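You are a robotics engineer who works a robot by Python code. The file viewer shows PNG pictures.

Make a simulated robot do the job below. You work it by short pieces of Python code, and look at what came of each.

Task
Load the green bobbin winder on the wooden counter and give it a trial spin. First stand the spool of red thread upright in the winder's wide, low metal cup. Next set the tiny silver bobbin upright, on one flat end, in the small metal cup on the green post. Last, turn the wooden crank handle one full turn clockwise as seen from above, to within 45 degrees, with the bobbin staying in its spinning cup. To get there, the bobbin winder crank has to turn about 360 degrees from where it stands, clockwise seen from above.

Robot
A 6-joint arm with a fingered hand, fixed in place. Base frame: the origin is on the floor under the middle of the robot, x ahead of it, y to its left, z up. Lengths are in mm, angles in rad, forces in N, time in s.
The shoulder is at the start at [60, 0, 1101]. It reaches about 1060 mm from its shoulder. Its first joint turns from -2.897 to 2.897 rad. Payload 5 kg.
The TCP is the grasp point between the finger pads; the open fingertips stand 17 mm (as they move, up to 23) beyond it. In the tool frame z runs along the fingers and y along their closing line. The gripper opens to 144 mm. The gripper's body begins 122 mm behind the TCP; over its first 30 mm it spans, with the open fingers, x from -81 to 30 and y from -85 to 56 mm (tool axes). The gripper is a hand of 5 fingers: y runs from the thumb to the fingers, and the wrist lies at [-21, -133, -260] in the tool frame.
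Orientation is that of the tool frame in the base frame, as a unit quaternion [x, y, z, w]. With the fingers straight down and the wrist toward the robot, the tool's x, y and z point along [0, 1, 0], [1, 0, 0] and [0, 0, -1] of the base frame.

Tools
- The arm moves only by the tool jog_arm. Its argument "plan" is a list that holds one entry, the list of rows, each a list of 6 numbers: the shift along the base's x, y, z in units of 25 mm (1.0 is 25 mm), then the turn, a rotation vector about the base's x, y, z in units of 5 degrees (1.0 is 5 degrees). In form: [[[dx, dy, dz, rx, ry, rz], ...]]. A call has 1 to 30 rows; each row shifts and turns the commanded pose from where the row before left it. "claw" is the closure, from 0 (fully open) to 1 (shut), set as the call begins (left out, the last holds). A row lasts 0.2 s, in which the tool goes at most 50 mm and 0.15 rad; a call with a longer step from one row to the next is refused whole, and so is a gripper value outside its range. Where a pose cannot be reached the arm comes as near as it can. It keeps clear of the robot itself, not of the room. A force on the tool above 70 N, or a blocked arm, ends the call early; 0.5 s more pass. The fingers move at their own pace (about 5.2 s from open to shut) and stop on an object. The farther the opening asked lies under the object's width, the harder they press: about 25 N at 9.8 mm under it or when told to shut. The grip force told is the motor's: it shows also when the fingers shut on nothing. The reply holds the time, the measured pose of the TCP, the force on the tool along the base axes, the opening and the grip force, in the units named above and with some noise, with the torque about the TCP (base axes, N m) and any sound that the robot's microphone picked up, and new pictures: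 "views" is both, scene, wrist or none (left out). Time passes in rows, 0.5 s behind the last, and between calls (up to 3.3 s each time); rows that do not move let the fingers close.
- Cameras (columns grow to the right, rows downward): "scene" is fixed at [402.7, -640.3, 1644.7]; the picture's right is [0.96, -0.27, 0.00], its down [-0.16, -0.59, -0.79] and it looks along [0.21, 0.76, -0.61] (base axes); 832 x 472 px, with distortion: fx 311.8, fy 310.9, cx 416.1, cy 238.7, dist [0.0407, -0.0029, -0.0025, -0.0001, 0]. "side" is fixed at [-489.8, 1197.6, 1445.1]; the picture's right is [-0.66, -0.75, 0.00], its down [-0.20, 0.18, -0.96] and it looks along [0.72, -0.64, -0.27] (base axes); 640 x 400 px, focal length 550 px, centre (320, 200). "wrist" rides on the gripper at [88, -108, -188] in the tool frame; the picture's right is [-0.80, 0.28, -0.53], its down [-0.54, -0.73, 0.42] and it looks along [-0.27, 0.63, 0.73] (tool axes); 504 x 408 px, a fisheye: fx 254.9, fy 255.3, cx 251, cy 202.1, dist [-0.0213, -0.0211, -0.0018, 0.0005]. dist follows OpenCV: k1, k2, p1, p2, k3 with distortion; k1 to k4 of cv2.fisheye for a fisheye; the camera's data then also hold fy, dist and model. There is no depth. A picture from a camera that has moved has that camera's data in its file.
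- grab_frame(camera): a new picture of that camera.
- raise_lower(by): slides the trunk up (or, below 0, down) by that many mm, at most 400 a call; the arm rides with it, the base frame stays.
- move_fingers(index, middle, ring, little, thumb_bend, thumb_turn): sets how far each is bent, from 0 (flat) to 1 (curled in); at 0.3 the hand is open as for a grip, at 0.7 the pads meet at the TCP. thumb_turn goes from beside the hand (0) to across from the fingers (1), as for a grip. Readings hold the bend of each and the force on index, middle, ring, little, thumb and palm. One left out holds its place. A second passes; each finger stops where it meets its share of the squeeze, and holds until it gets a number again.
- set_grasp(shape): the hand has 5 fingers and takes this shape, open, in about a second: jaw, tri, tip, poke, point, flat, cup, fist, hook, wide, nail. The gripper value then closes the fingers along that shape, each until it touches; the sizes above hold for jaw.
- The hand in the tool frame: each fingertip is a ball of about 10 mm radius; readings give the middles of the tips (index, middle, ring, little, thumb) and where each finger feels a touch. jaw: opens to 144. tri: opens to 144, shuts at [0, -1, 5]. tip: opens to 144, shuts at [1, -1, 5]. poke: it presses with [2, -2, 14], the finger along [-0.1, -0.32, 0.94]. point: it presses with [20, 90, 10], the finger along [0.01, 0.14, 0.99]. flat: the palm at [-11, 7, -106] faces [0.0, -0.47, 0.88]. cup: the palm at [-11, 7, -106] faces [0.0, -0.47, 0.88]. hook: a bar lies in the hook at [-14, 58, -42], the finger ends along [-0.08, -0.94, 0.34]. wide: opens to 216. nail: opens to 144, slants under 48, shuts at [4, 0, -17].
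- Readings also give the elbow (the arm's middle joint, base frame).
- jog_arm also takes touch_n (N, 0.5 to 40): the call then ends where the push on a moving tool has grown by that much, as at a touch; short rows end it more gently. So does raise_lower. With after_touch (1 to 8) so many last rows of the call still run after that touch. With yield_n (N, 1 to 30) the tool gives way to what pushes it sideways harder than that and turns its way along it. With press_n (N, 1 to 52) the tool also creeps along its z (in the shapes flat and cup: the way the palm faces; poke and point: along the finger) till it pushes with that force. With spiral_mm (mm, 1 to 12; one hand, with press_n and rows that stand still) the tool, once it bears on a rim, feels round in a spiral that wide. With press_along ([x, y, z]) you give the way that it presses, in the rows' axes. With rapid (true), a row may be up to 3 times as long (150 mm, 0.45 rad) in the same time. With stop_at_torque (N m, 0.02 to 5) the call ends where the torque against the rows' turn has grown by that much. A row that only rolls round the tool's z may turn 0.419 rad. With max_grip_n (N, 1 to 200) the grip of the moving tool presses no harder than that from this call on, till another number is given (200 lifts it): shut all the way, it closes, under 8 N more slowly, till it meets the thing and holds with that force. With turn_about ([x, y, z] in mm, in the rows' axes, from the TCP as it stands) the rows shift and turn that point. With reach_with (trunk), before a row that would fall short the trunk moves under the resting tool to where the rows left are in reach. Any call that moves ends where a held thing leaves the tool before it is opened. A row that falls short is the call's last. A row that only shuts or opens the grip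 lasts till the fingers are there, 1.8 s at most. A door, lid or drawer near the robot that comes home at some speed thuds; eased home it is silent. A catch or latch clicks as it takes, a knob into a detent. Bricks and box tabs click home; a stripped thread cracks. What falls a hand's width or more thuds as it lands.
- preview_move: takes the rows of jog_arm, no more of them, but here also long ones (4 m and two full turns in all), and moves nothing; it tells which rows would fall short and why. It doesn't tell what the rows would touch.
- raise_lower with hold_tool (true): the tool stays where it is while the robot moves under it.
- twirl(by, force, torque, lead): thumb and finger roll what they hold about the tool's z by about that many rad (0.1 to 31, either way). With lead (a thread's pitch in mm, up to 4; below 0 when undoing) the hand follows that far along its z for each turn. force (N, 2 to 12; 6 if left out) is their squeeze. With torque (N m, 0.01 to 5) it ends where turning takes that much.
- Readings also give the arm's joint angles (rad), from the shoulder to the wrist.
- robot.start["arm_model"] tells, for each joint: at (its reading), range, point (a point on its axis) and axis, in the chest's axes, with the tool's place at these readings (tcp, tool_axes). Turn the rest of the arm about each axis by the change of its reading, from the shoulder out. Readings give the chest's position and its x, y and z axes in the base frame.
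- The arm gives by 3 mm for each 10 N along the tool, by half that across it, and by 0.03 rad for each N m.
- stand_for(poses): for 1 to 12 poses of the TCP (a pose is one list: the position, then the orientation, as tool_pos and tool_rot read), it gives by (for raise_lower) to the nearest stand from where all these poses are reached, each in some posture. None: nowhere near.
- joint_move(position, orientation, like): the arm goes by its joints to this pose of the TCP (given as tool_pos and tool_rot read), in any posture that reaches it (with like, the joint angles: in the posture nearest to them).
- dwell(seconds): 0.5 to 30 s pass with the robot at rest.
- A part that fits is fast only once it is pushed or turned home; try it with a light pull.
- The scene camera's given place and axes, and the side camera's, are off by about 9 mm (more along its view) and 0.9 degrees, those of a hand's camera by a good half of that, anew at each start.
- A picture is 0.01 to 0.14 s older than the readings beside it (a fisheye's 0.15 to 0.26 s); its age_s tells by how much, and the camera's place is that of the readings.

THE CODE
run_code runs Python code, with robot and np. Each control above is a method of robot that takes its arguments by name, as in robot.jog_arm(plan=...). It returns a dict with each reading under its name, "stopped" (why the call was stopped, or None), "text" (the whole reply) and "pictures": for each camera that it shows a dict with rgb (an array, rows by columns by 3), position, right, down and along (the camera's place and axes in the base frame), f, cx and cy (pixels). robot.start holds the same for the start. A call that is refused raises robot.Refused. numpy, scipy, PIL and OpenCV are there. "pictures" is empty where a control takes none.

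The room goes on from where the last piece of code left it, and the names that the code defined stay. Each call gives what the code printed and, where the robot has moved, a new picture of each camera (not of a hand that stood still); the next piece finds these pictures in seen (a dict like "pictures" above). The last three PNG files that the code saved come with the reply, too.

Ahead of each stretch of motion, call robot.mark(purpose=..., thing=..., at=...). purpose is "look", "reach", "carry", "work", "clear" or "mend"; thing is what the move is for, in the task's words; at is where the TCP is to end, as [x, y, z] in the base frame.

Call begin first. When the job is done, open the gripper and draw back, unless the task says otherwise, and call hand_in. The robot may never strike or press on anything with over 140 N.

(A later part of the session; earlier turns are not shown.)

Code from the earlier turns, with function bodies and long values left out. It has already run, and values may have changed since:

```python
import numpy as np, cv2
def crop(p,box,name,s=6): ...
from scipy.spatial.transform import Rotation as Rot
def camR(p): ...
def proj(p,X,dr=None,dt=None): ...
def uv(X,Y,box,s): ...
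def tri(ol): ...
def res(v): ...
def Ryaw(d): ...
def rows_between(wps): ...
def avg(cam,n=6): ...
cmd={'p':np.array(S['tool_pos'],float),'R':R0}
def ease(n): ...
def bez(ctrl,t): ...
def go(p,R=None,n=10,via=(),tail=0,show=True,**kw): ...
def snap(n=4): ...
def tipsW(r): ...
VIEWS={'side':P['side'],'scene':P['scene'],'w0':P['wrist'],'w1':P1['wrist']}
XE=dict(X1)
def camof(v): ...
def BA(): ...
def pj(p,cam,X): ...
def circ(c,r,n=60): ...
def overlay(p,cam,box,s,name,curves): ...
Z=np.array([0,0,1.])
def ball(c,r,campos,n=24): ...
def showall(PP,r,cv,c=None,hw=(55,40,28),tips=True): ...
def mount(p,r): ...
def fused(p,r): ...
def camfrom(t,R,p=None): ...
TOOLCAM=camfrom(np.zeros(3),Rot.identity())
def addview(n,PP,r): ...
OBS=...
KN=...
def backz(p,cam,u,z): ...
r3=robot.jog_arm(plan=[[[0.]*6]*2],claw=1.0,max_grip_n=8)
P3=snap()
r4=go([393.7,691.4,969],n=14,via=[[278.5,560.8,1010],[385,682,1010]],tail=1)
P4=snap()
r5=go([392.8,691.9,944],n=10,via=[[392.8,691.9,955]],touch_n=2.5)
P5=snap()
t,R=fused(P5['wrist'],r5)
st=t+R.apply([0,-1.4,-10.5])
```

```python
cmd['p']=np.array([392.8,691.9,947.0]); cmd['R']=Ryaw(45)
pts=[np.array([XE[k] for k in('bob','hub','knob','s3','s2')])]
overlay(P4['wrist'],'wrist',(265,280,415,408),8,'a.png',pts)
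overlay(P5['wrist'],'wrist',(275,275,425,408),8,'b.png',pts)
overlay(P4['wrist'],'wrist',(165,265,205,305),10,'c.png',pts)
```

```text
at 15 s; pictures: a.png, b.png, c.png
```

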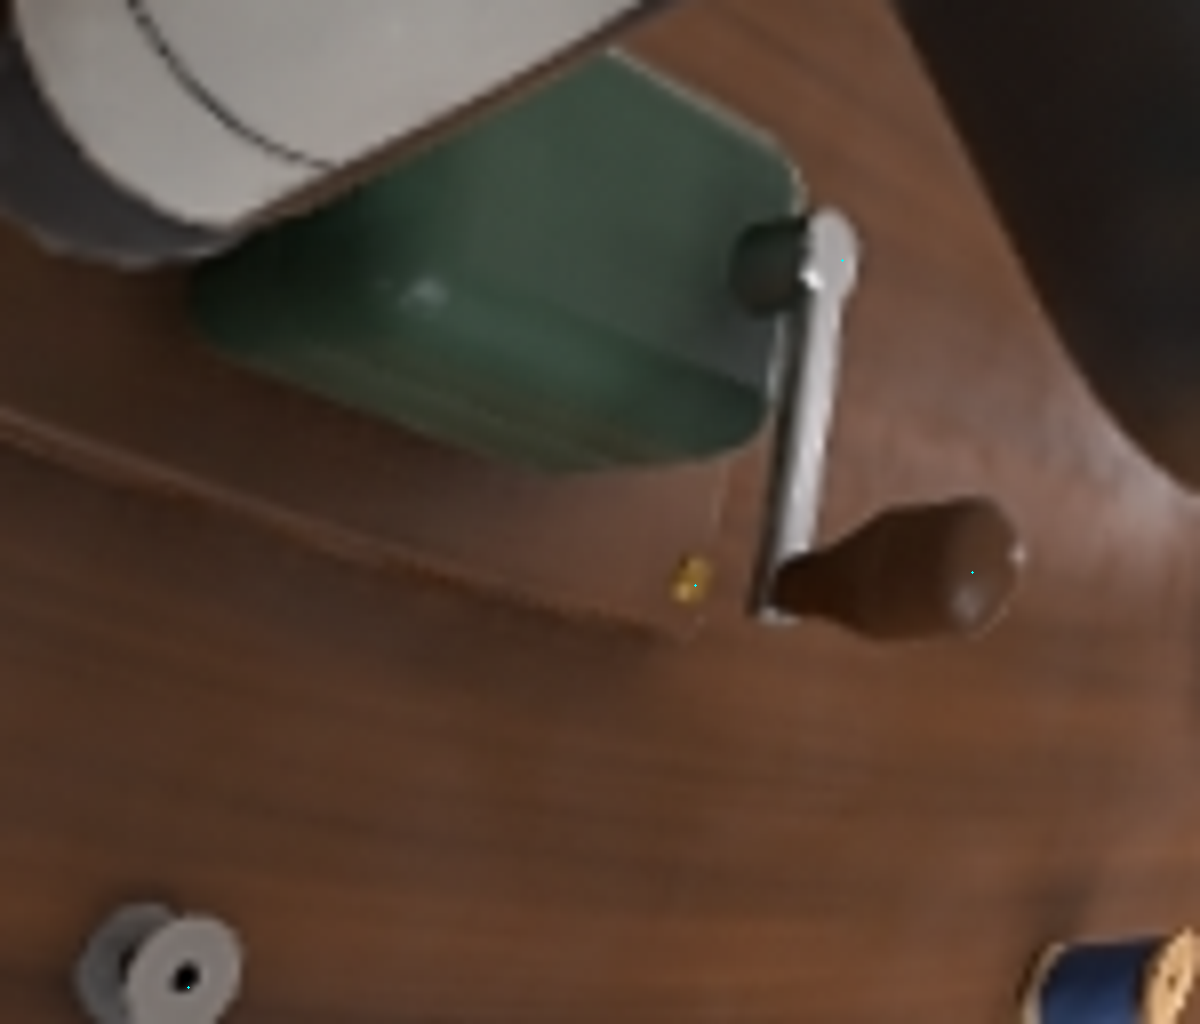

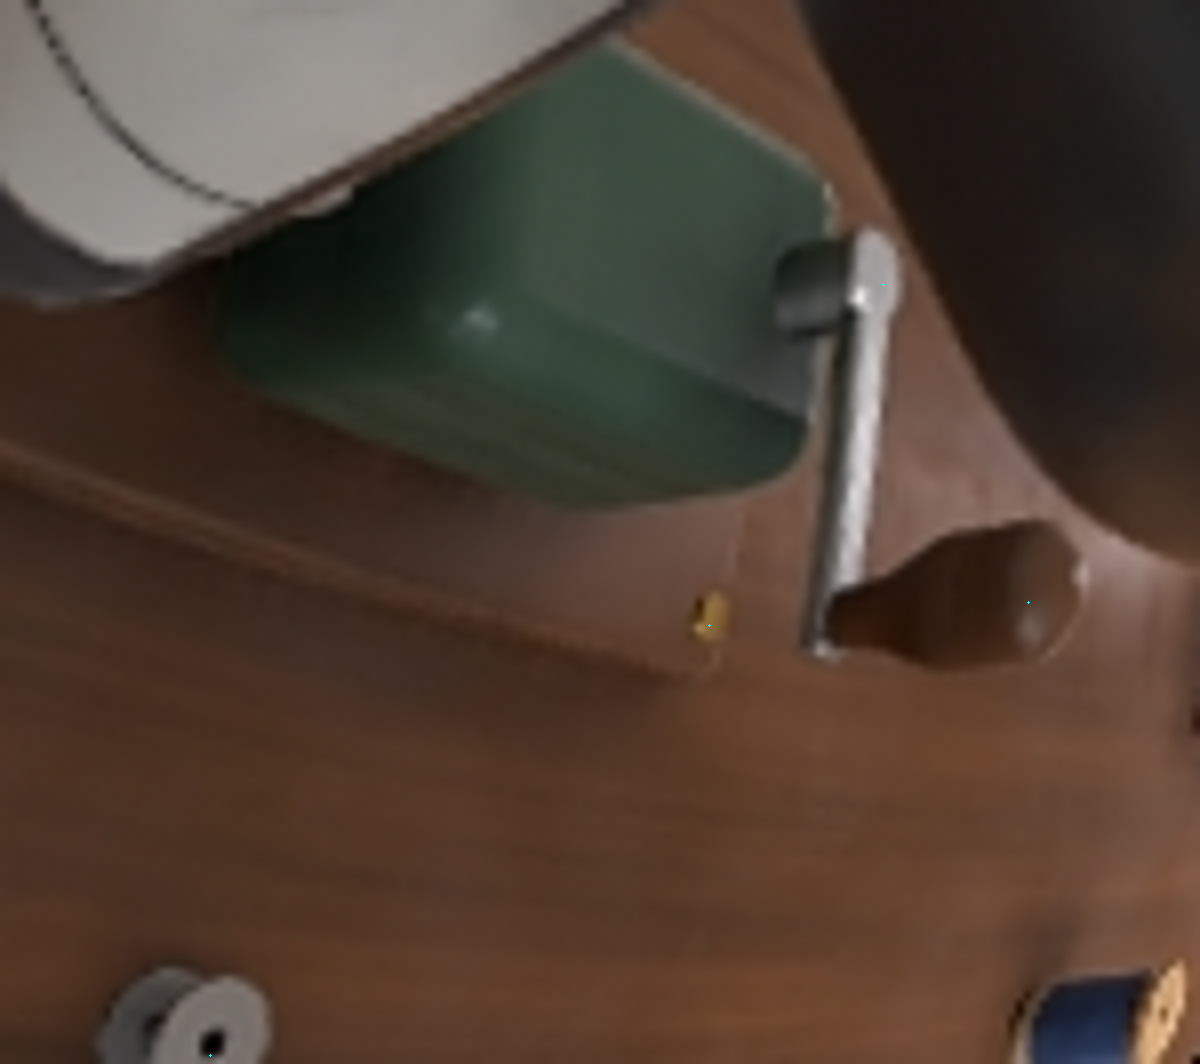

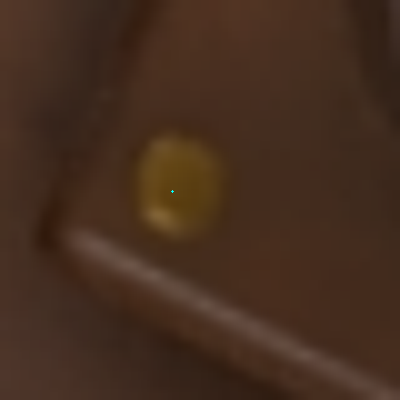

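```python
a=(265,280); b=(275,275)
OBS+=[('bob','w4',uv(186,977,a,8),.3),('hub','w4',uv(835,255,a,8),.5),('knob','w4',uv(968,566,a,8),1),('s3','w4',uv(691,580,a,8),.3),('s2','w4',uv(180,186,(165,265),10),.3),('s1','w4',uv(249,198,(182,203),9),.3),
 ('bob','w5',uv(211,1043,b,8),.3),('hub','w5',uv(880,275,b,8),.5),('knob','w5',uv(1024,594,b,8),1),('s3','w5',uv(709,617,b,8),.3),('s2','w5',uv(98,707,(181,203),9),.3),('s1','w5',uv(347,144,(181,203),9),.3)]
BA()
Y=Ryaw(45)
w=[(cmd['p'],Y),([393,692,1010],Y),([370,600,1020],Y),([404,497,960],Y),([404,497,916],Y),([404,497,1020],Y),([446,638,1010],Y),([446,638,965],Y)]
print(robot.preview_move(plan=[rows_between(w)])['text'])
A_=np.array([1,-1,0])/2**.5; U_=np.array([1,1,0])/2**.5
for k,v in XE.items(): print(k,round(v@A_,1),round(v@U_,1),round(v[2],1))
```

```text
res s3 scene [ 0.29 -0.63]
  tip wT [-0.43  0.36]
  tip wT [ 0.2  -0.68]
  tip side [ 0.62 -0.27]
  tip side [-0.46 -0.44]
  tip scene [-0.03  0.2 ]
  tip scene [ 0.1  -0.22]
  tip side [ 0.23 -0.19]
  tip side [-0.26  0.01]
  tip scene [0.12 0.56]
  tip scene [-0.14 -0.45]
cost 20.904047031024188
side [-0.33 -0.09 -0.44] [ 0.07 -1.24  2.29]
scene [ 0.17 -0.04 -0.19] [ 1.18 -3.01 -3.71]
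wrist [-0.6   0.22  0.36] [ 1.38  0.55 -1.83]
bob [404.35 496.47 912.03] [0.93 0.81 1.  ]
cupL [393.2  690.44 923.38] [0.93 0.64 1.  ]
cupS [445.88 637.81 955.87] [1.15 0.83 1.09]
hub [520.43 563.62 984.33] [1.86 1.06 1.4 ]
knob [ 482.08  524.35 1014.66] [1.69 1.25 1.33]
s1 [398.69 738.54 913.76] [0.86 0.63 0.94]
s2 [344.97 684.71 913.7 ] [0.74 0.53 0.92]
s3 [542.49 487.94 913.7 ] [1.2  0.94 0.93]
s4 [596.98 542.1  913.72] [1.52 1.28 0.95]
spool [277.45 560.19 943.42] [0.73 0.52 0.85]
every row is in reach
fingertips at the last pose, as now bent (base frame): [[463.0, 653.0, 961.0], [453.0, 626.0, 1049.0], [467.0, 606.0, 1059.0], [479.0, 594.0, 1066.0], [430.0, 620.0, 962.0]]
spool -199.9 592.3 943.4
bob -65.1 637.0 912.0
cupL -210.2 766.3 923.4
cupS -135.7 766.3 955.9
s1 -240.3 804.1 913.8
s2 -240.2 728.1 913.7
s3 38.6 728.6 913.7
s4 38.8 805.4 913.7
knob -29.9 711.7 1014.7
hub -30.5 766.5 984.3
at 15 s; pictures: scene, wrist, side
```

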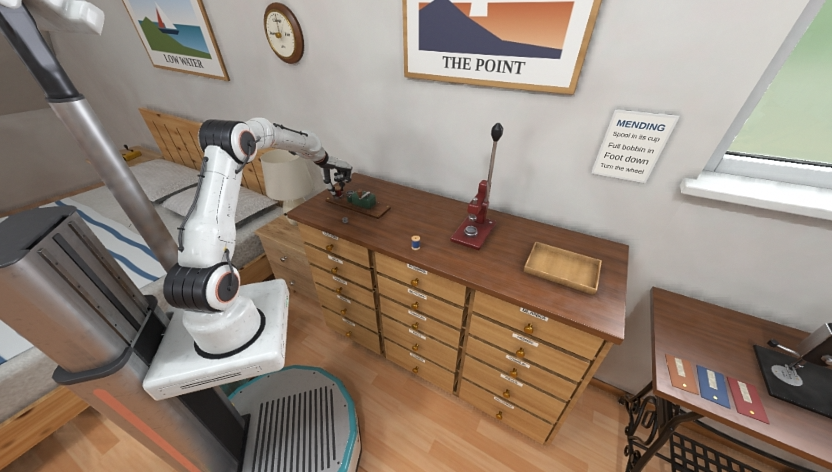

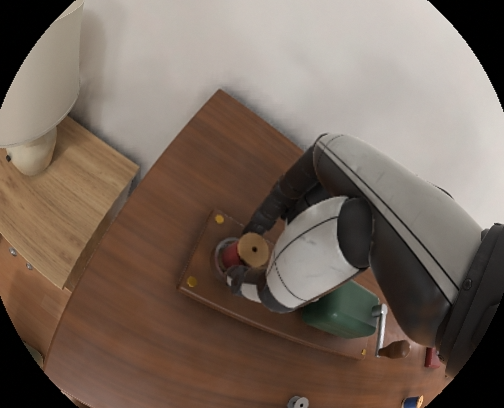

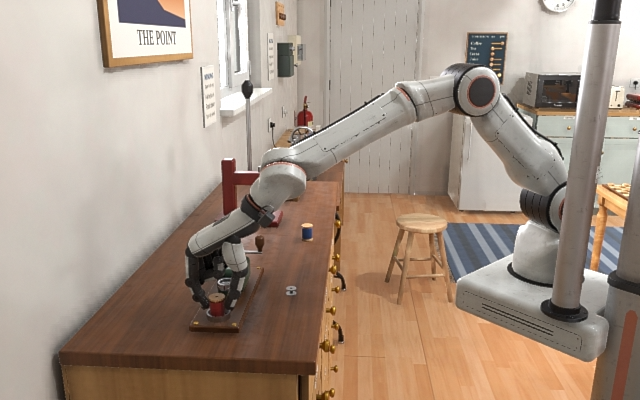

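```python
def handpts():
    sp=[([0,32,5],11),([2,44,-10],11),([6,55,-40],12),([9,51,-62],12),([12,46,-85],14),([0,-34,4],12),([0,-46,-18],13),([0,-52,-45],14),([0,-55,-75],22)]
    for x in np.linspace(-72,10,9):
        for y in np.linspace(-10,48,6):
            for z in np.linspace(-130,-58,7): sp.append(([x,y,z],10))
    return np.array([s[0] for s in sp],float),np.array([s[1] for s in sp],float)
HP,HR=handpts()
def dcyl(X,c,r,z0,z1):
    dr=np.hypot(X[:,0]-c[0],X[:,1]-c[1])-r; dz=np.maximum(z0-X[:,2],X[:,2]-z1)
    return np.where((dr>0)&(dz>0),np.hypot(dr,dz),np.maximum(dr,dz))
def clear(p,R):
    X=R.apply(HP)+p; a=X@A_; u=X@U_
    q=np.c_[np.maximum(-112-a,a+10),np.abs(u-766.4)-27,X[:,2]-970]
    d=dict(knob=dcyl(X,XE['knob'],10,980,1023),spool=dcyl(X,XE['cupL'],18,910,958),post=dcyl(X,XE['cupS'],18,910,956),house=np.linalg.norm(np.maximum(q,0),axis=1))
    return {k:round(float((v-HR).min()),0) for k,v in d.items()}
def check(p0,Ra,p,Rb,via,n=12):
    dv=(Rb*Ra.inv()).as_rotvec()
    for s in np.linspace(0,1,n):
        q=bez([p0,*via,p],s); print(q,clear(q,Rot.from_rotvec(dv*s)*Ra))
def au(a,u,z): return a*A_+u*U_+z*Z
lift=np.array([392.8,691.9,990.]); hov=np.array([404.5,496.7,945.]); via=[au(-205,700,1010),au(-110,625,1000)]
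check(lift,Ryaw(45),hov,Ryaw(30),via); print(clear(np.array([405,497,917.]),Ryaw(30)))
pv=robot.preview_move(plan=[rows_between([(cmd['p'],cmd['R']),(lift,Ryaw(45)),(hov,Ryaw(30)),(hov-30*Z,Ryaw(30))])]); print(pv['text'])
```

```text
[392.8 691.9 990. ] {'knob': 101.0, 'spool': 20.0, 'post': 59.0, 'house': 73.0}
[382.52 676.16 994.7 ] {'knob': 93.0, 'spool': 21.0, 'post': 53.0, 'house': 76.0}
[374.92 657.78 997.84] {'knob': 85.0, 'spool': 24.0, 'post': 47.0, 'house': 77.0}
[369.88 637.51 999.37] {'knob': 74.0, 'spool': 28.0, 'post': 43.0, 'house': 68.0}
[367.23 616.09 999.2 ] {'knob': 61.0, 'spool': 40.0, 'post': 41.0, 'house': 56.0}
[366.86 594.27 997.27] {'knob': 45.0, 'spool': 57.0, 'post': 44.0, 'house': 46.0}
[368.61 572.8  993.52] {'knob': 30.0, 'spool': 74.0, 'post': 50.0, 'house': 42.0}
[372.36 552.41 987.87] {'knob': 20.0, 'spool': 91.0, 'post': 56.0, 'house': 40.0}
[377.96 533.87 980.26] {'knob': 18.0, 'spool': 107.0, 'post': 64.0, 'house': 44.0}
[385.28 517.9  970.63] {'knob': 18.0, 'spool': 123.0, 'post': 72.0, 'house': 47.0}
[394.17 505.26 958.9 ] {'knob': 17.0, 'spool': 134.0, 'post': 80.0, 'house': 44.0}
[404.5 496.7 945. ] {'knob': 11.0, 'spool': 143.0, 'post': 83.0, 'house': 38.0}
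{'knob': 13.0, 'spool': 140.0, 'post': 78.0, 'house': 35.0}
every row is in reach
fingertips at the last pose, as now bent (base frame): [[425.0, 507.0, 911.0], [408.0, 483.0, 999.0], [417.0, 461.0, 1009.0], [425.0, 446.0, 1016.0], [384.0, 483.0, 912.0]]
at 15 s; pictures: scene, wrist, side
```

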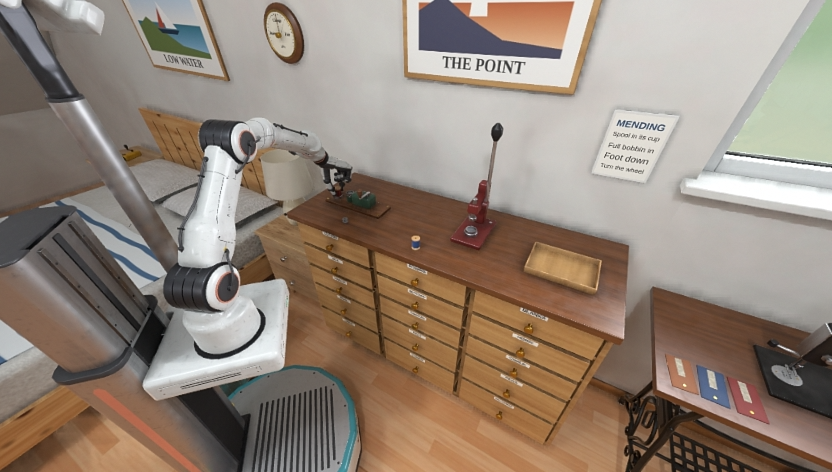

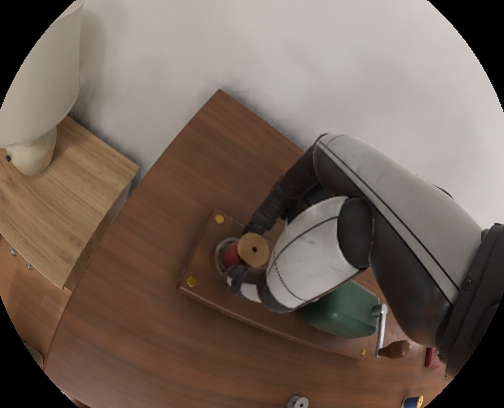

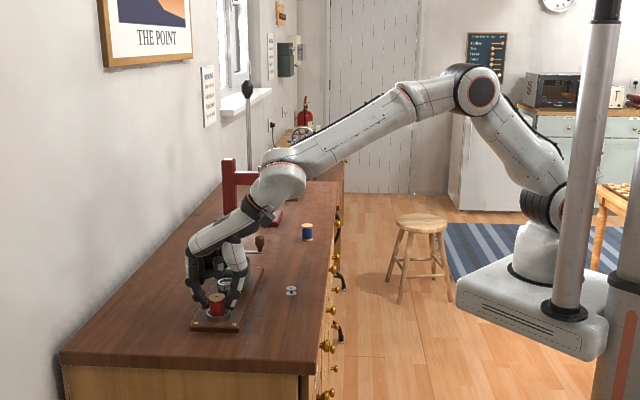

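```python
robot.mark(purpose='clear',thing='spool of red thread',at=list(map(float,lift)))
r=robot.jog_arm(plan=[[[0.]*6]],claw=0.675); print(r['gripper_width'],r['finger forces'],r['stopped'])
assert r['gripper_width']>42
r6=go(lift,n=5,show=False,views='wrist'); print(r6['tool_pos'],r6['stopped'])
assert not r6['stopped']
robot.mark(purpose='reach',thing='silver bobbin',at=[405,497,917])
r7=go([404.5,496.7,938],Ryaw(30),n=14,via=[au(-205,700,1010),au(-110,620,995)],claw=0.735,tail=1)
P7=snap(); T7=addview('w7',P7,r7); P7['wrist']=VIEWS['w7']
showall(P7,r7,[circ(XE['bob'],11,30),circ(XE['bob']-12*Z,11,30)],c=XE['bob']+10*Z,hw=(45,55,28))
```

```text
46.9 [0.0, 0.1, 0.0, 0.1, 0.1, 0.0] None
[394.6, 691.9, 991.1] None
t: 21.5
tool_pos: [405.1, 495.5, 939.4]
tool_rot: [0.5, 0.866, -0.003, -0.002]
contact_force: [0.2, 0.3, 0.5]
torque: [0.01, 0.03, -0.02]
gripper_width: 39.6
finger_force: 0.0
shape: tip
bend: [0.59, 0.93, 0.95, 0.96, 0.59, 1.0]
finger forces: [0.0, 0.0, 0.1, 0.1, 0.0, 0.0]
fingertips: [[0.4, 29.4, 6.4], [-12.7, -6.5, -67.0], [-35.2, -10.3, -77.9], [-50.6, -11.0, -87.6], [-0.3, -30.2, 4.1]]
joint angles: [-1.038, 0.274, 0.0, 1.984, -0.915, 0.492, 1.044]
elbow: [128.4, 112.5, 1433.8]
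joints allow a turn about the tool's z of: [3.491, -0.175]
trunk travel left (down, up): [-510.0, 80.0]
chest position: [1.2, 2.7, 1101.2]
chest axes: [[1.0, 0.0, -0.0004], [0.0, 1.0, -0.0017], [0.0004, 0.0017, 1.0]]
w7 [405.22 496.47 938.86] [405.1, 495.5, 939.4]
wrist (193, 211, 283, 301) 11
side (236, 229, 346, 339) 9
scene (316, 188, 372, 244) 17
at 22 s; pictures: scene, wrist, side, wrist.png, side.png, scene.png
```

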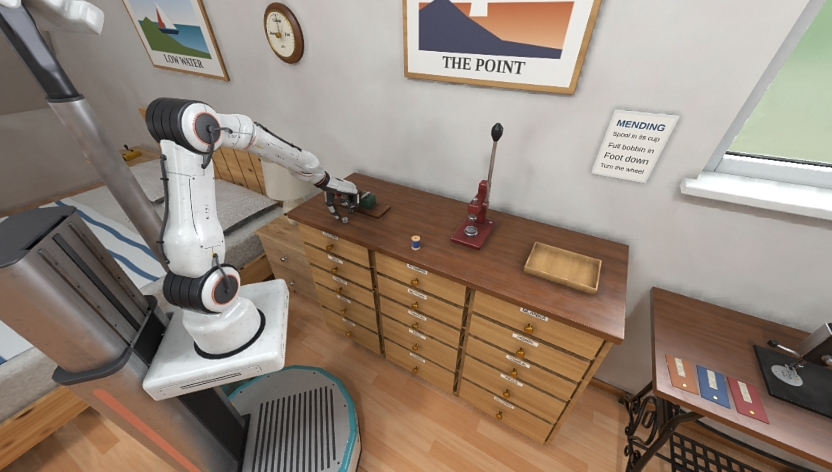

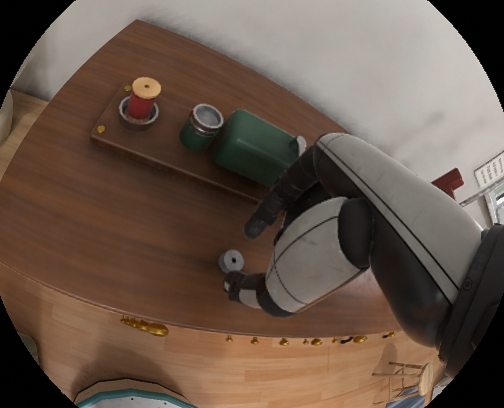

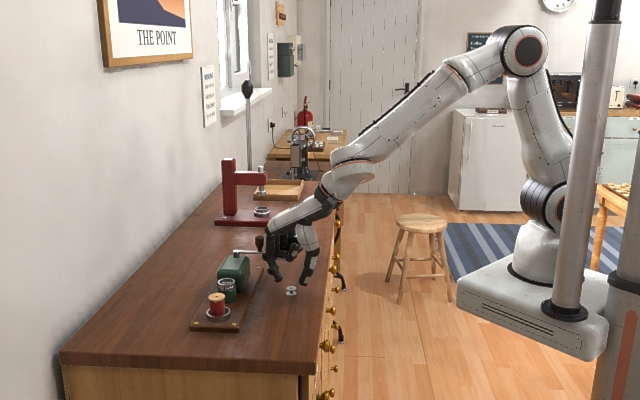

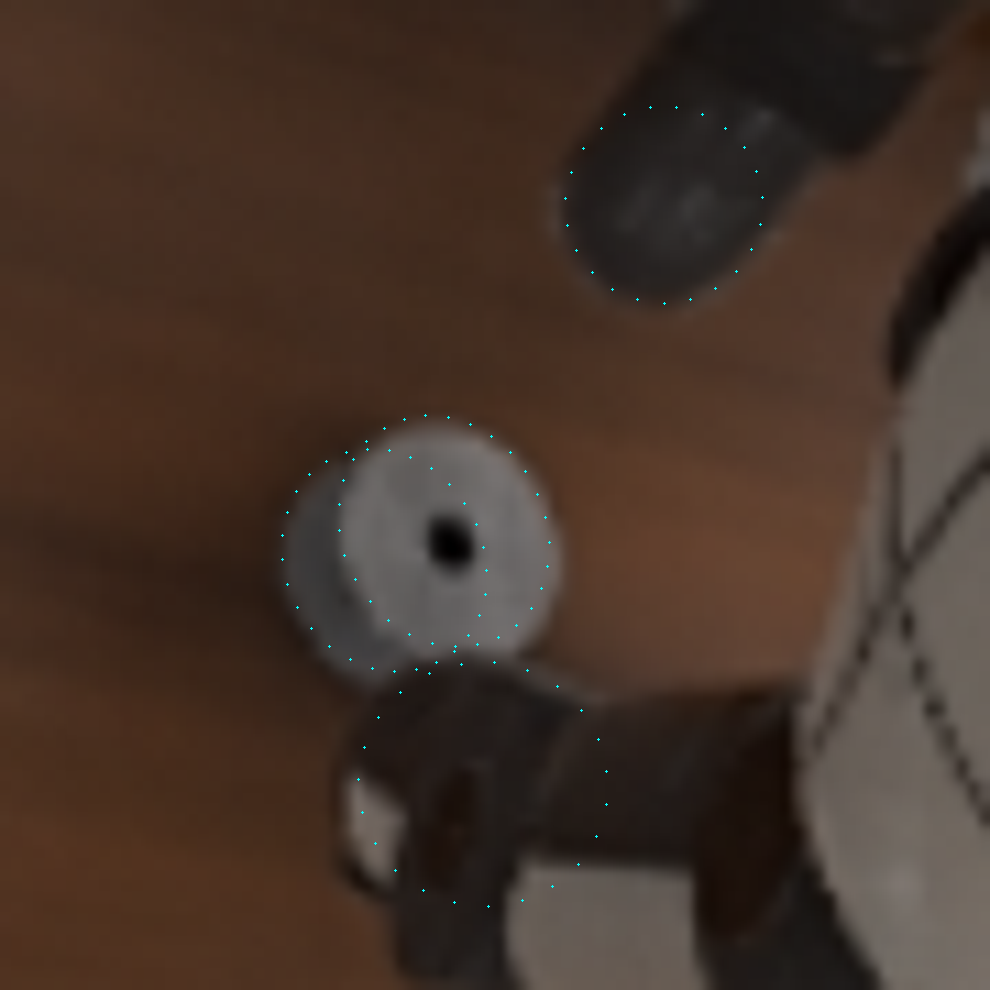

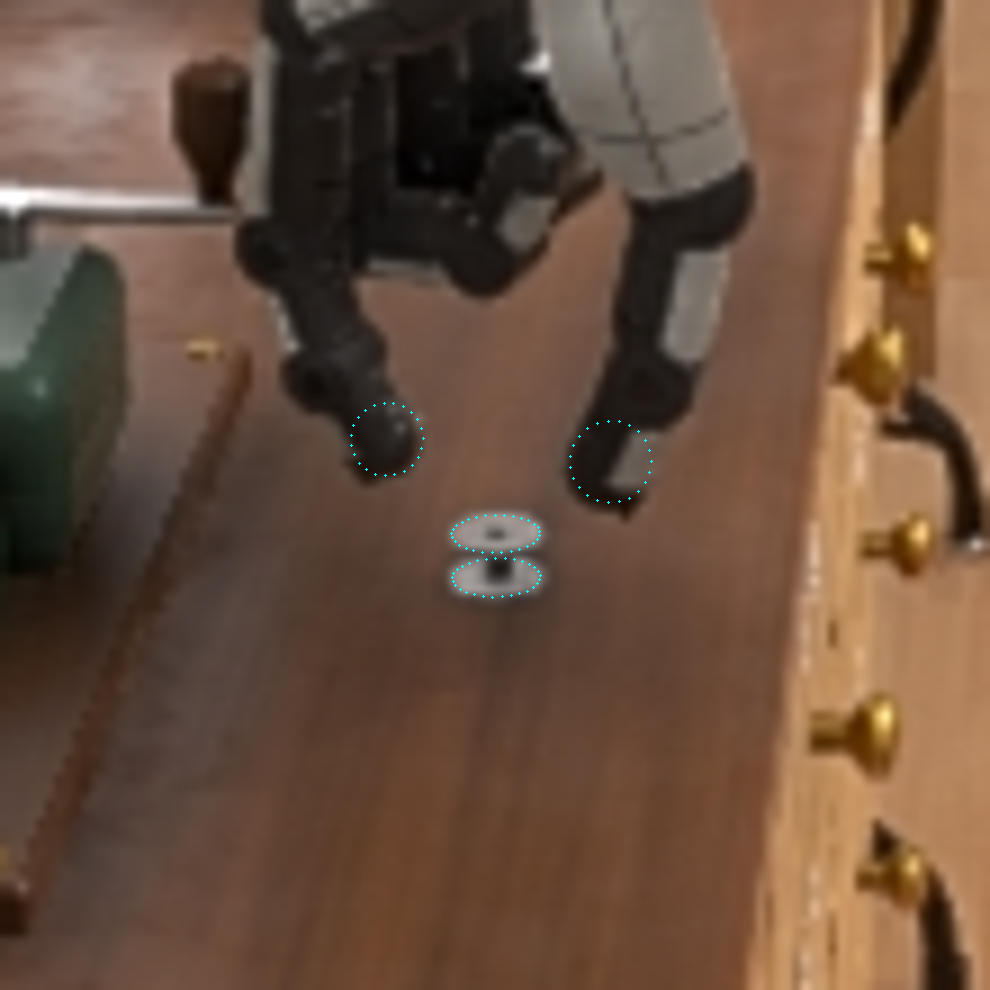

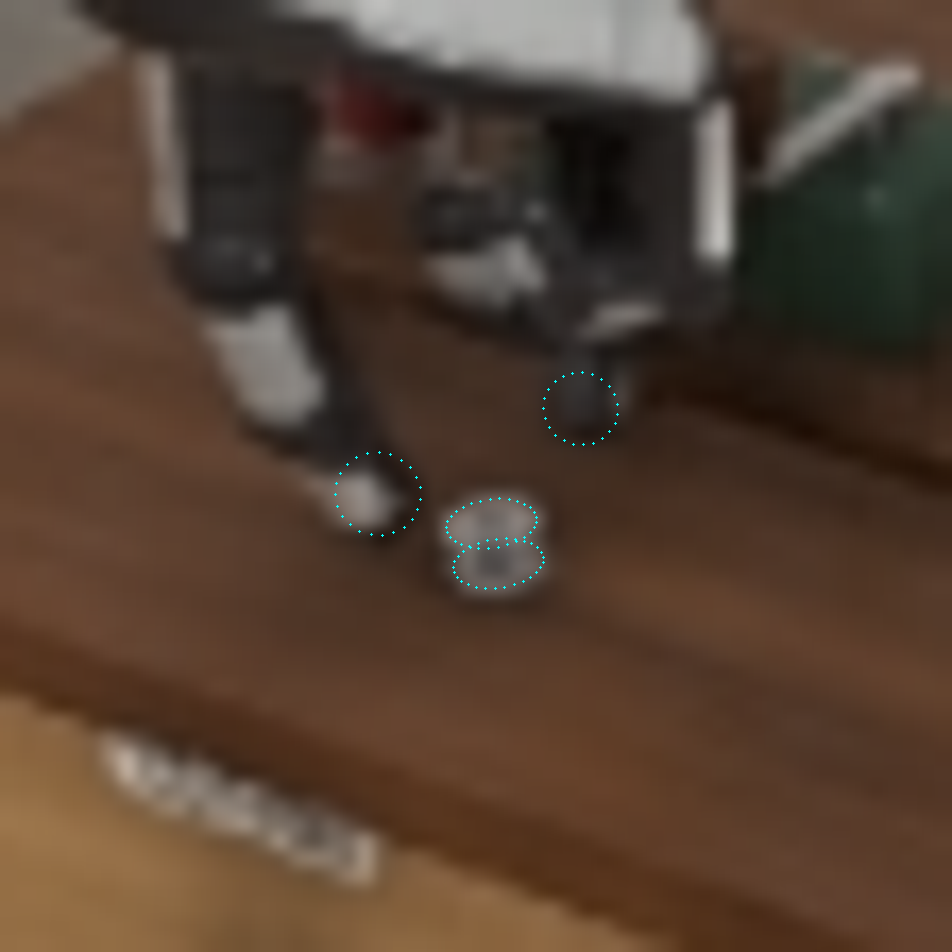

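```python
overlay(P7['wrist'],'wrist',(170,92,240,162),14,'a.png',[circ(XE['cupS'],17.5,30),circ(XE['cupS'],14.5,30)])
overlay(P7['wrist'],'wrist',(90,68,170,148),12,'b.png',[circ(XE['cupL'],23,30),np.array([XE['s1'],XE['s2']])])
im=np.clip(255*(P7['side']['rgb']/255)**0.55,0,255)
crop({'rgb':im},(262,255,322,305),'c.png',18)
```

```text
at 22 s; pictures: a.png, b.png, c.png
```

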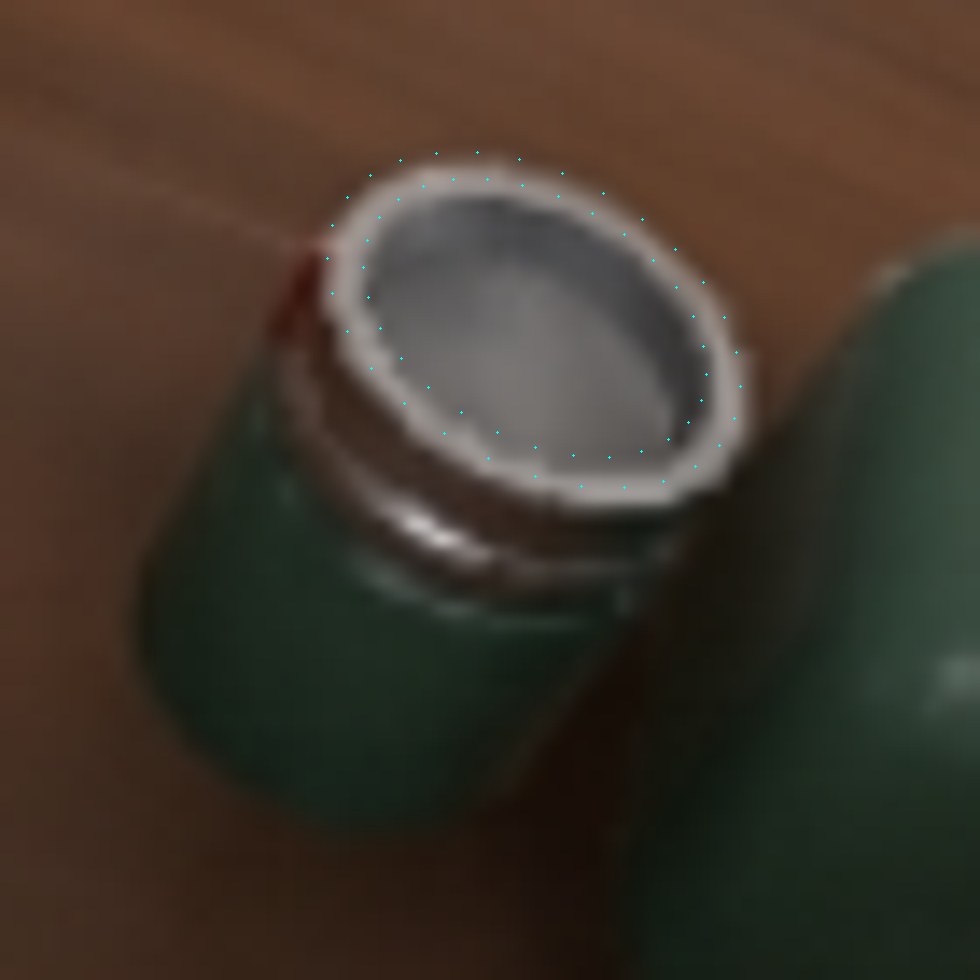

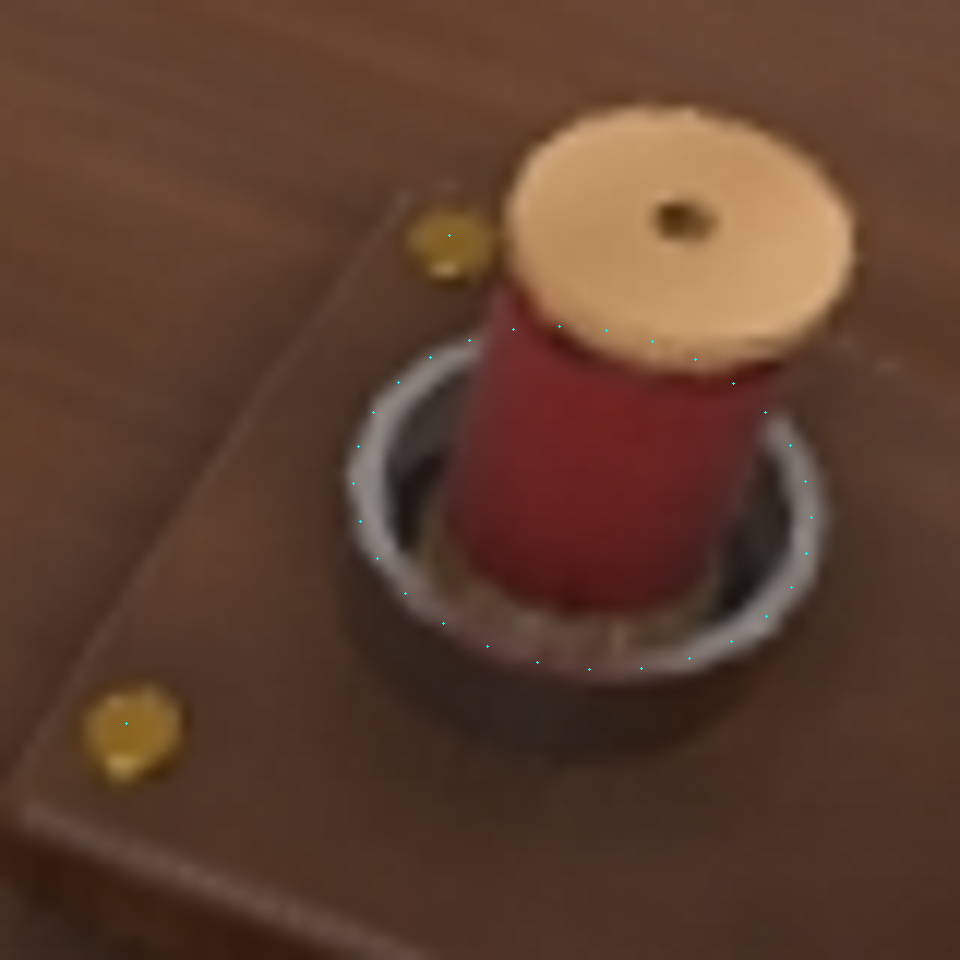

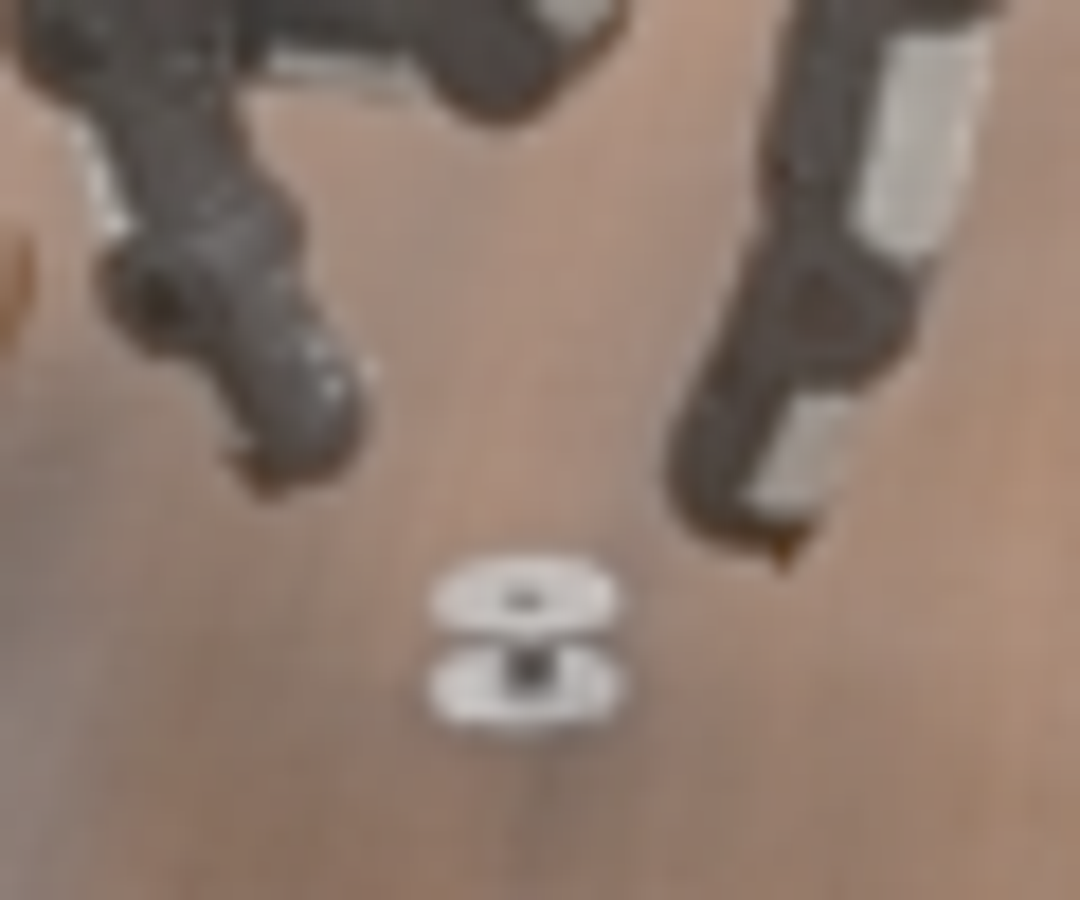

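```python
OBS+=[('bob','w7',uv(450,545,(193,211),11),.25),('cupS','w7',uv(536,337,(170,92),14),.25),('s1','w7',uv(451,244,(90,68),12),.3),('s2','w7',uv(133,732,(90,68),12),.3),('cupL','w7',uv(588,503,(90,68),12),.5)]
ft=np.array(r7['fingertips'])
KN+=[(ft[0],'wT',uv(660,210,(193,211),11),.6),(T7[0],'side',uv(296,420,(262,255),18),.6),(T7[4],'side',uv(744,474,(262,255),18),.6)]
BA()
t,R=fused(P7['wrist'],r7)
for z in(26,27,28): print(backz(TOOLCAM,'wrist',uv(450,545,(193,211),11),z))
bt=backz(TOOLCAM,'wrist',uv(450,545,(193,211),11),t[2]-XE['bob'][2]); print(bt)
d=Ryaw(30).apply([bt[0]-0.1,bt[1]+0.8,0]); print(d)
assert np.linalg.norm(d)<3
r8=go([cmd['p'][0]+d[0],cmd['p'][1]+d[1],914.5],n=10,via=[cmd['p']+d-14*Z],touch_n=2.0,claw=0.775)
P8=snap(); T8=addview('w8',P8,r8); P8['wrist']=VIEWS['w8']
showall(P8,r8,[circ(XE['bob'],11,30),circ(XE['bob']-12*Z,11,30)],c=XE['bob'],hw=(45,35,28))
```

```text
res s3 scene [ 0.31 -0.63]
  tip wT [-0.36  0.87]
  tip wT [ 0.39 -0.43]
  tip side [ 0.61 -0.18]
  tip side [-0.49 -0.36]
  tip scene [0.04 0.25]
  tip scene [ 0.16 -0.19]
  tip side [ 0.2  -0.11]
  tip side [-0.31  0.08]
  tip scene [0.18 0.61]
  tip scene [-0.08 -0.41]
  tip wT [-0.34 -0.67]
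  tip side [ 0.04 -0.09]
  tip side [ 0.01 -0.61]
cost 26.046078204605045
side [-0.27 -0.02 -0.46] [-1.23 -0.51  1.21]
scene [ 0.21 -0.07 -0.21] [ 1.45 -2.55 -3.25]
wrist [-0.63  0.22  0.36] [ 1.32 -0.22 -2.85]
bob [404.12 496.11 912.27] [0.79 0.56 0.89]
cupL [392.92 690.67 923.78] [0.83 0.57 0.9 ]
cupS [445.41 637.75 955.8 ] [0.89 0.58 0.92]
hub [520.24 563.64 984.96] [1.82 0.97 1.33]
knob [ 481.86  524.32 1015.26] [1.65 1.17 1.26]
s1 [398.33 738.87 914.26] [0.78 0.55 0.83]
s2 [344.65 685.02 914.19] [0.68 0.46 0.81]
s3 [542.31 487.78 914.2 ] [1.08 0.8  0.83]
s4 [596.58 542.03 914.22] [1.43 1.17 0.85]
spool [277.17 560.39 943.75] [0.68 0.45 0.8 ]
[ 0.13 -1.85 26.  ]
[-0.26 -1.36 27.  ]
[-0.66 -0.86 28.  ]
[-0.21 -1.42 26.87]
[-0.38 -0.58  0.  ]
t: 25.1
tool_pos: [405.2, 496.2, 918.2]
tool_rot: [0.5, 0.866, -0.001, -0.001]
contact_force: [-1.3, 0.3, 0.7]
torque: [0.0, -0.02, 0.02]
gripper_width: 33.7
finger_force: 0.1
shape: tip
bend: [0.61, 0.93, 0.95, 0.96, 0.6, 1.0]
finger forces: [1.2, 0.1, 0.0, 0.0, 0.1, 0.0]
fingertips: [[-0.1, 25.7, 5.9], [-13.5, -6.8, -66.6], [-35.5, -9.6, -79.4], [-50.6, -11.0, -87.6], [-0.5, -27.5, 3.7]]
touch: [[4.3, 28.0, 18.3], -, -, -, -]
joint angles: [-1.038, 0.307, 0.0, 1.998, -0.995, 0.454, 1.152]
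elbow: [131.4, 122.3, 1426.6]
joints allow a turn about the tool's z of: [3.491, -0.175]
trunk travel left (down, up): [-510.0, 80.0]
chest position: [1.2, 2.6, 1101.2]
chest axes: [[1.0, 0.0, -0.0003], [0.0, 1.0, -0.0017], [0.0003, 0.0017, 1.0]]
stopped in row 10: the force on the tool changed by as much as was asked; the commanded pose now lies on the row's line, as far along as the tool got
w8 [404.9  495.92 918.41] [405.2, 496.2, 918.2]
wrist (198, 209, 288, 299) 11
side (256, 253, 326, 323) 14
scene (316, 190, 372, 246) 17
at 25 s; pictures: scene, wrist, side, wrist.png, side.png, scene.png
```

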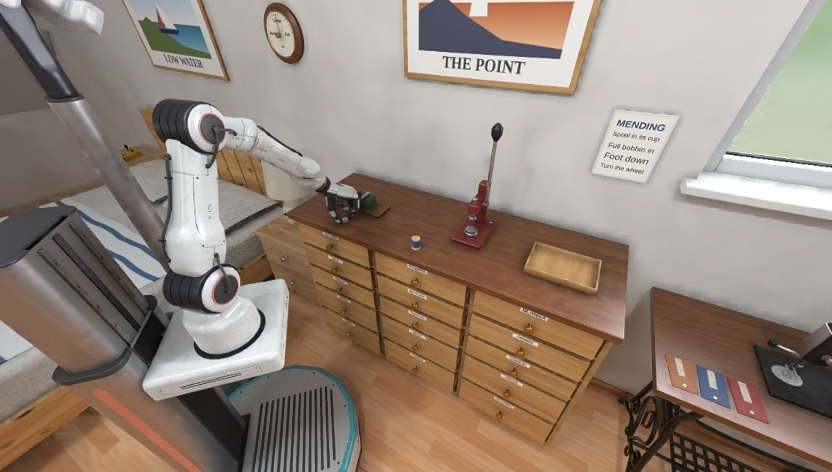

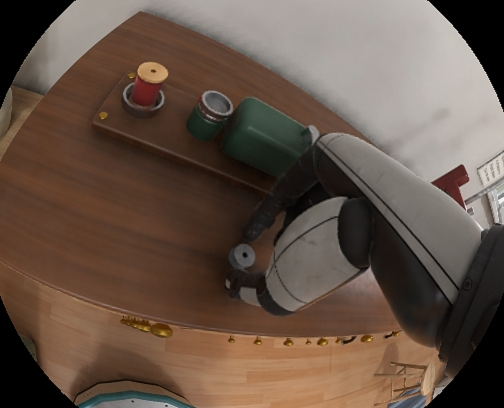

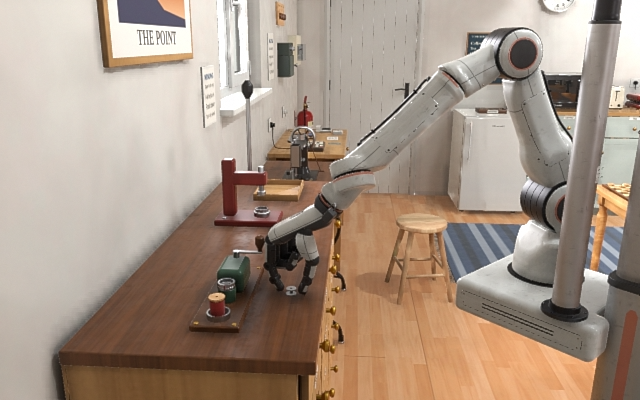

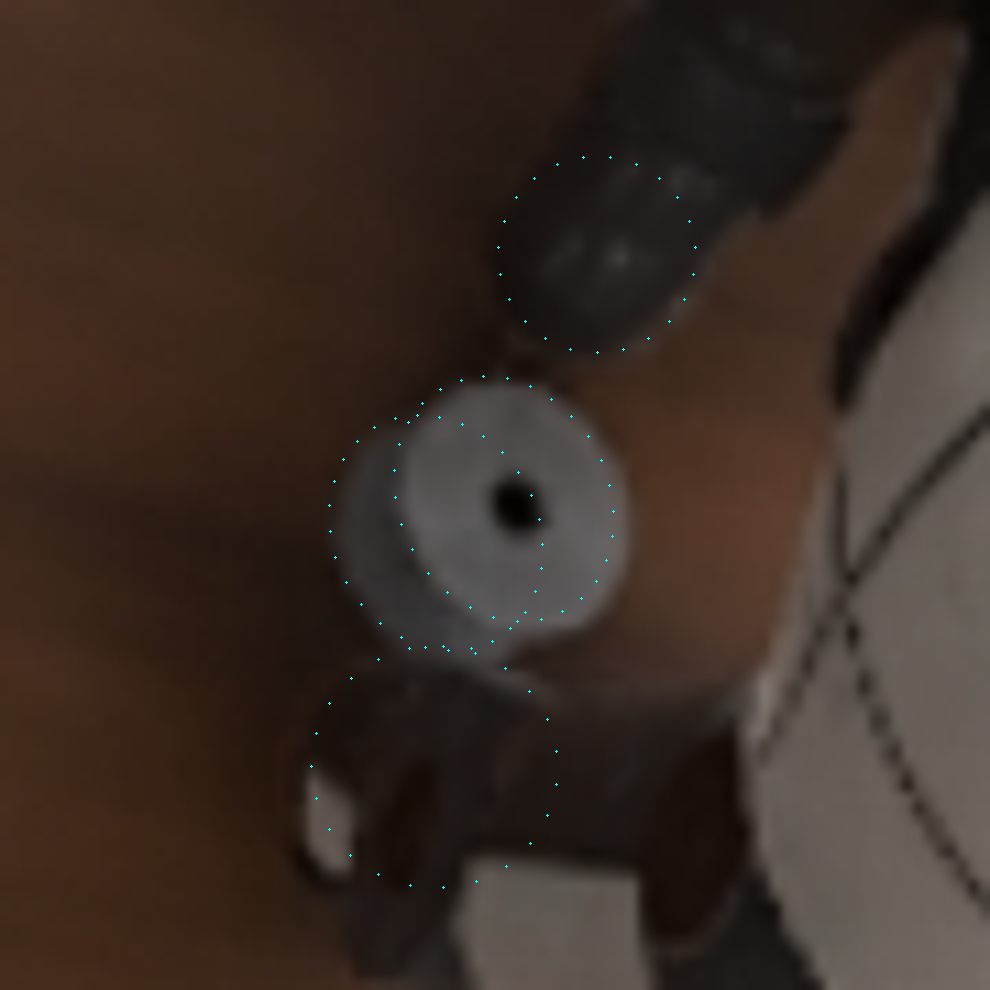

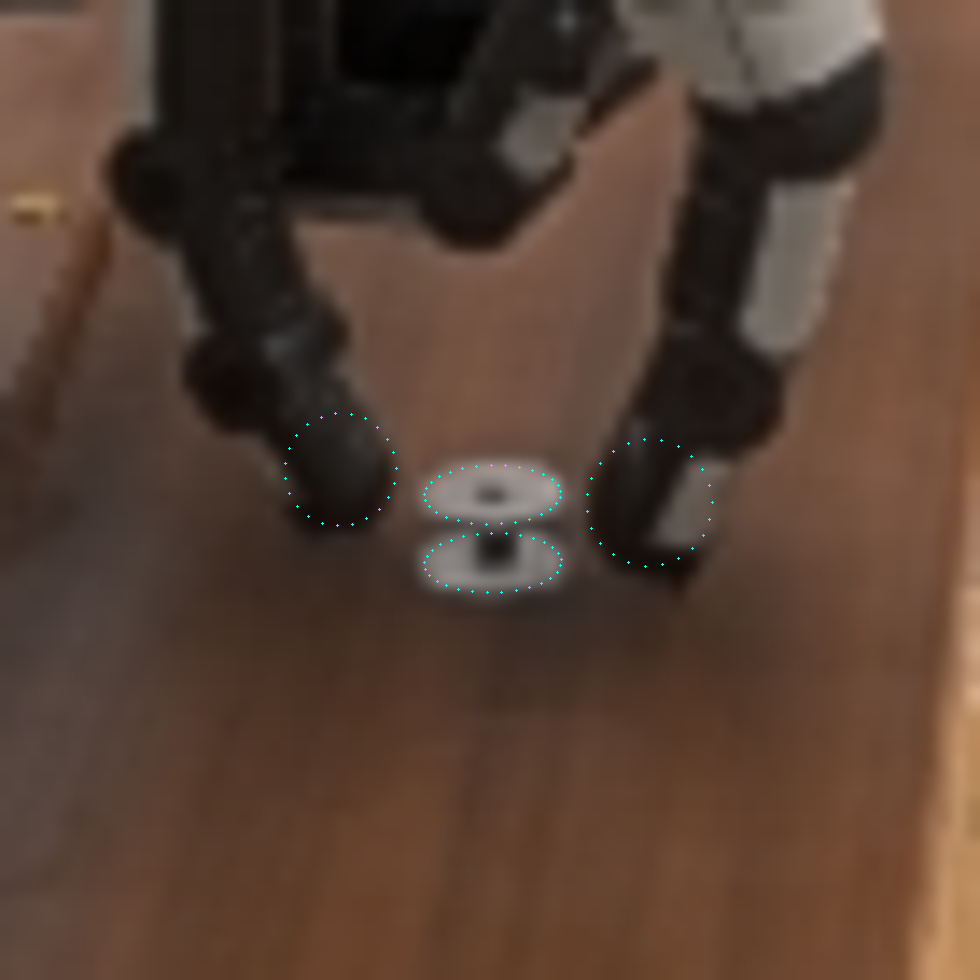

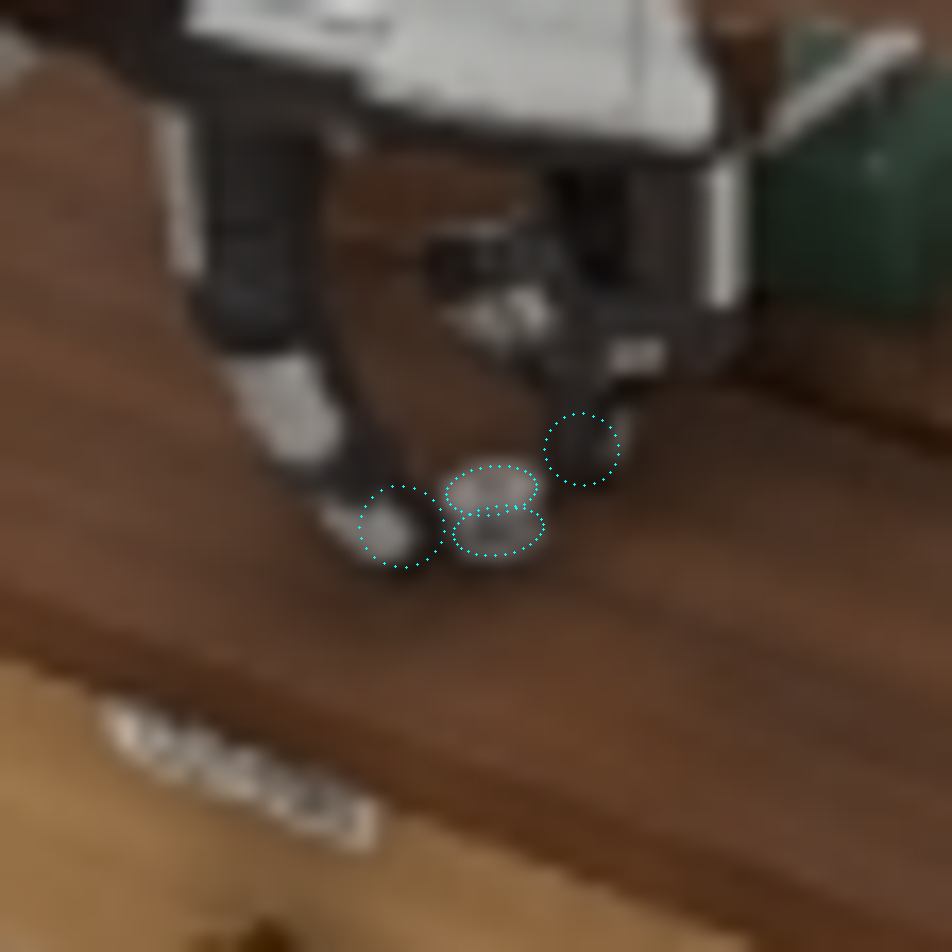

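```python
cmd['p']=np.array([404.5+d[0],496.7+d[1],918.0]); cmd['R']=Ryaw(30)
print(backz(TOOLCAM,'wrist',uv(517,505,(198,209),11),6))
r9=go(cmd['p']-1.0*Z,n=2,tail=6,claw=1.0,max_grip_n=5)
P9=snap(); T9=addview('w9',P9,r9); P9['wrist']=VIEWS['w9']
showall(P9,r9,[circ(XE['bob'],11,30),circ(XE['bob']-12*Z,11,30)],c=XE['bob'],hw=(45,35,28))
```

```text
[-0.61 -0.73  6.  ]
t: 27.6
tool_pos: [405.3, 496.0, 918.2]
tool_rot: [0.499, 0.867, 0.0, 0.0]
contact_force: [-0.3, 2.0, 4.3]
mean force: [-0.49, 1.49, 4.3]
torque: [0.05, -0.02, 0.08]
gripper_width: 17.0
finger_force: 5.1
shape: tip
bend: [0.64, 0.99, 1.0, 1.0, 0.65, 1.0]
finger forces: [8.3, 0.0, 0.1, 0.1, 4.8, 0.0]
fingertips: [[1.2, 18.0, 6.5], [-12.3, -3.6, -79.3], [-35.9, -8.2, -89.8], [-51.8, -8.3, -97.8], [-0.5, -21.7, 4.2]]
touch: [[2.2, 14.1, 9.6], -, -, -, [-2.7, -11.8, 5.0]]
joint angles: [-1.038, 0.305, 0.0, 2.004, -1.007, 0.447, 1.168]
elbow: [134.5, 123.3, 1427.0]
joints allow a turn about the tool's z of: [3.491, -0.175]
trunk travel left (down, up): [-510.0, 80.0]
chest position: [1.0, 2.6, 1101.2]
chest axes: [[1.0, 0.0, -0.0002], [0.0, 1.0, -0.0016], [0.0002, 0.0016, 1.0]]
w9 [405.21 496.3  917.58] [405.3, 496.0, 918.2]
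wrist (199, 209, 289, 299) 11
side (256, 253, 326, 323) 14
scene (316, 190, 372, 246) 17
at 28 s; pictures: scene, wrist, side, wrist.png, side.png, scene.png
```

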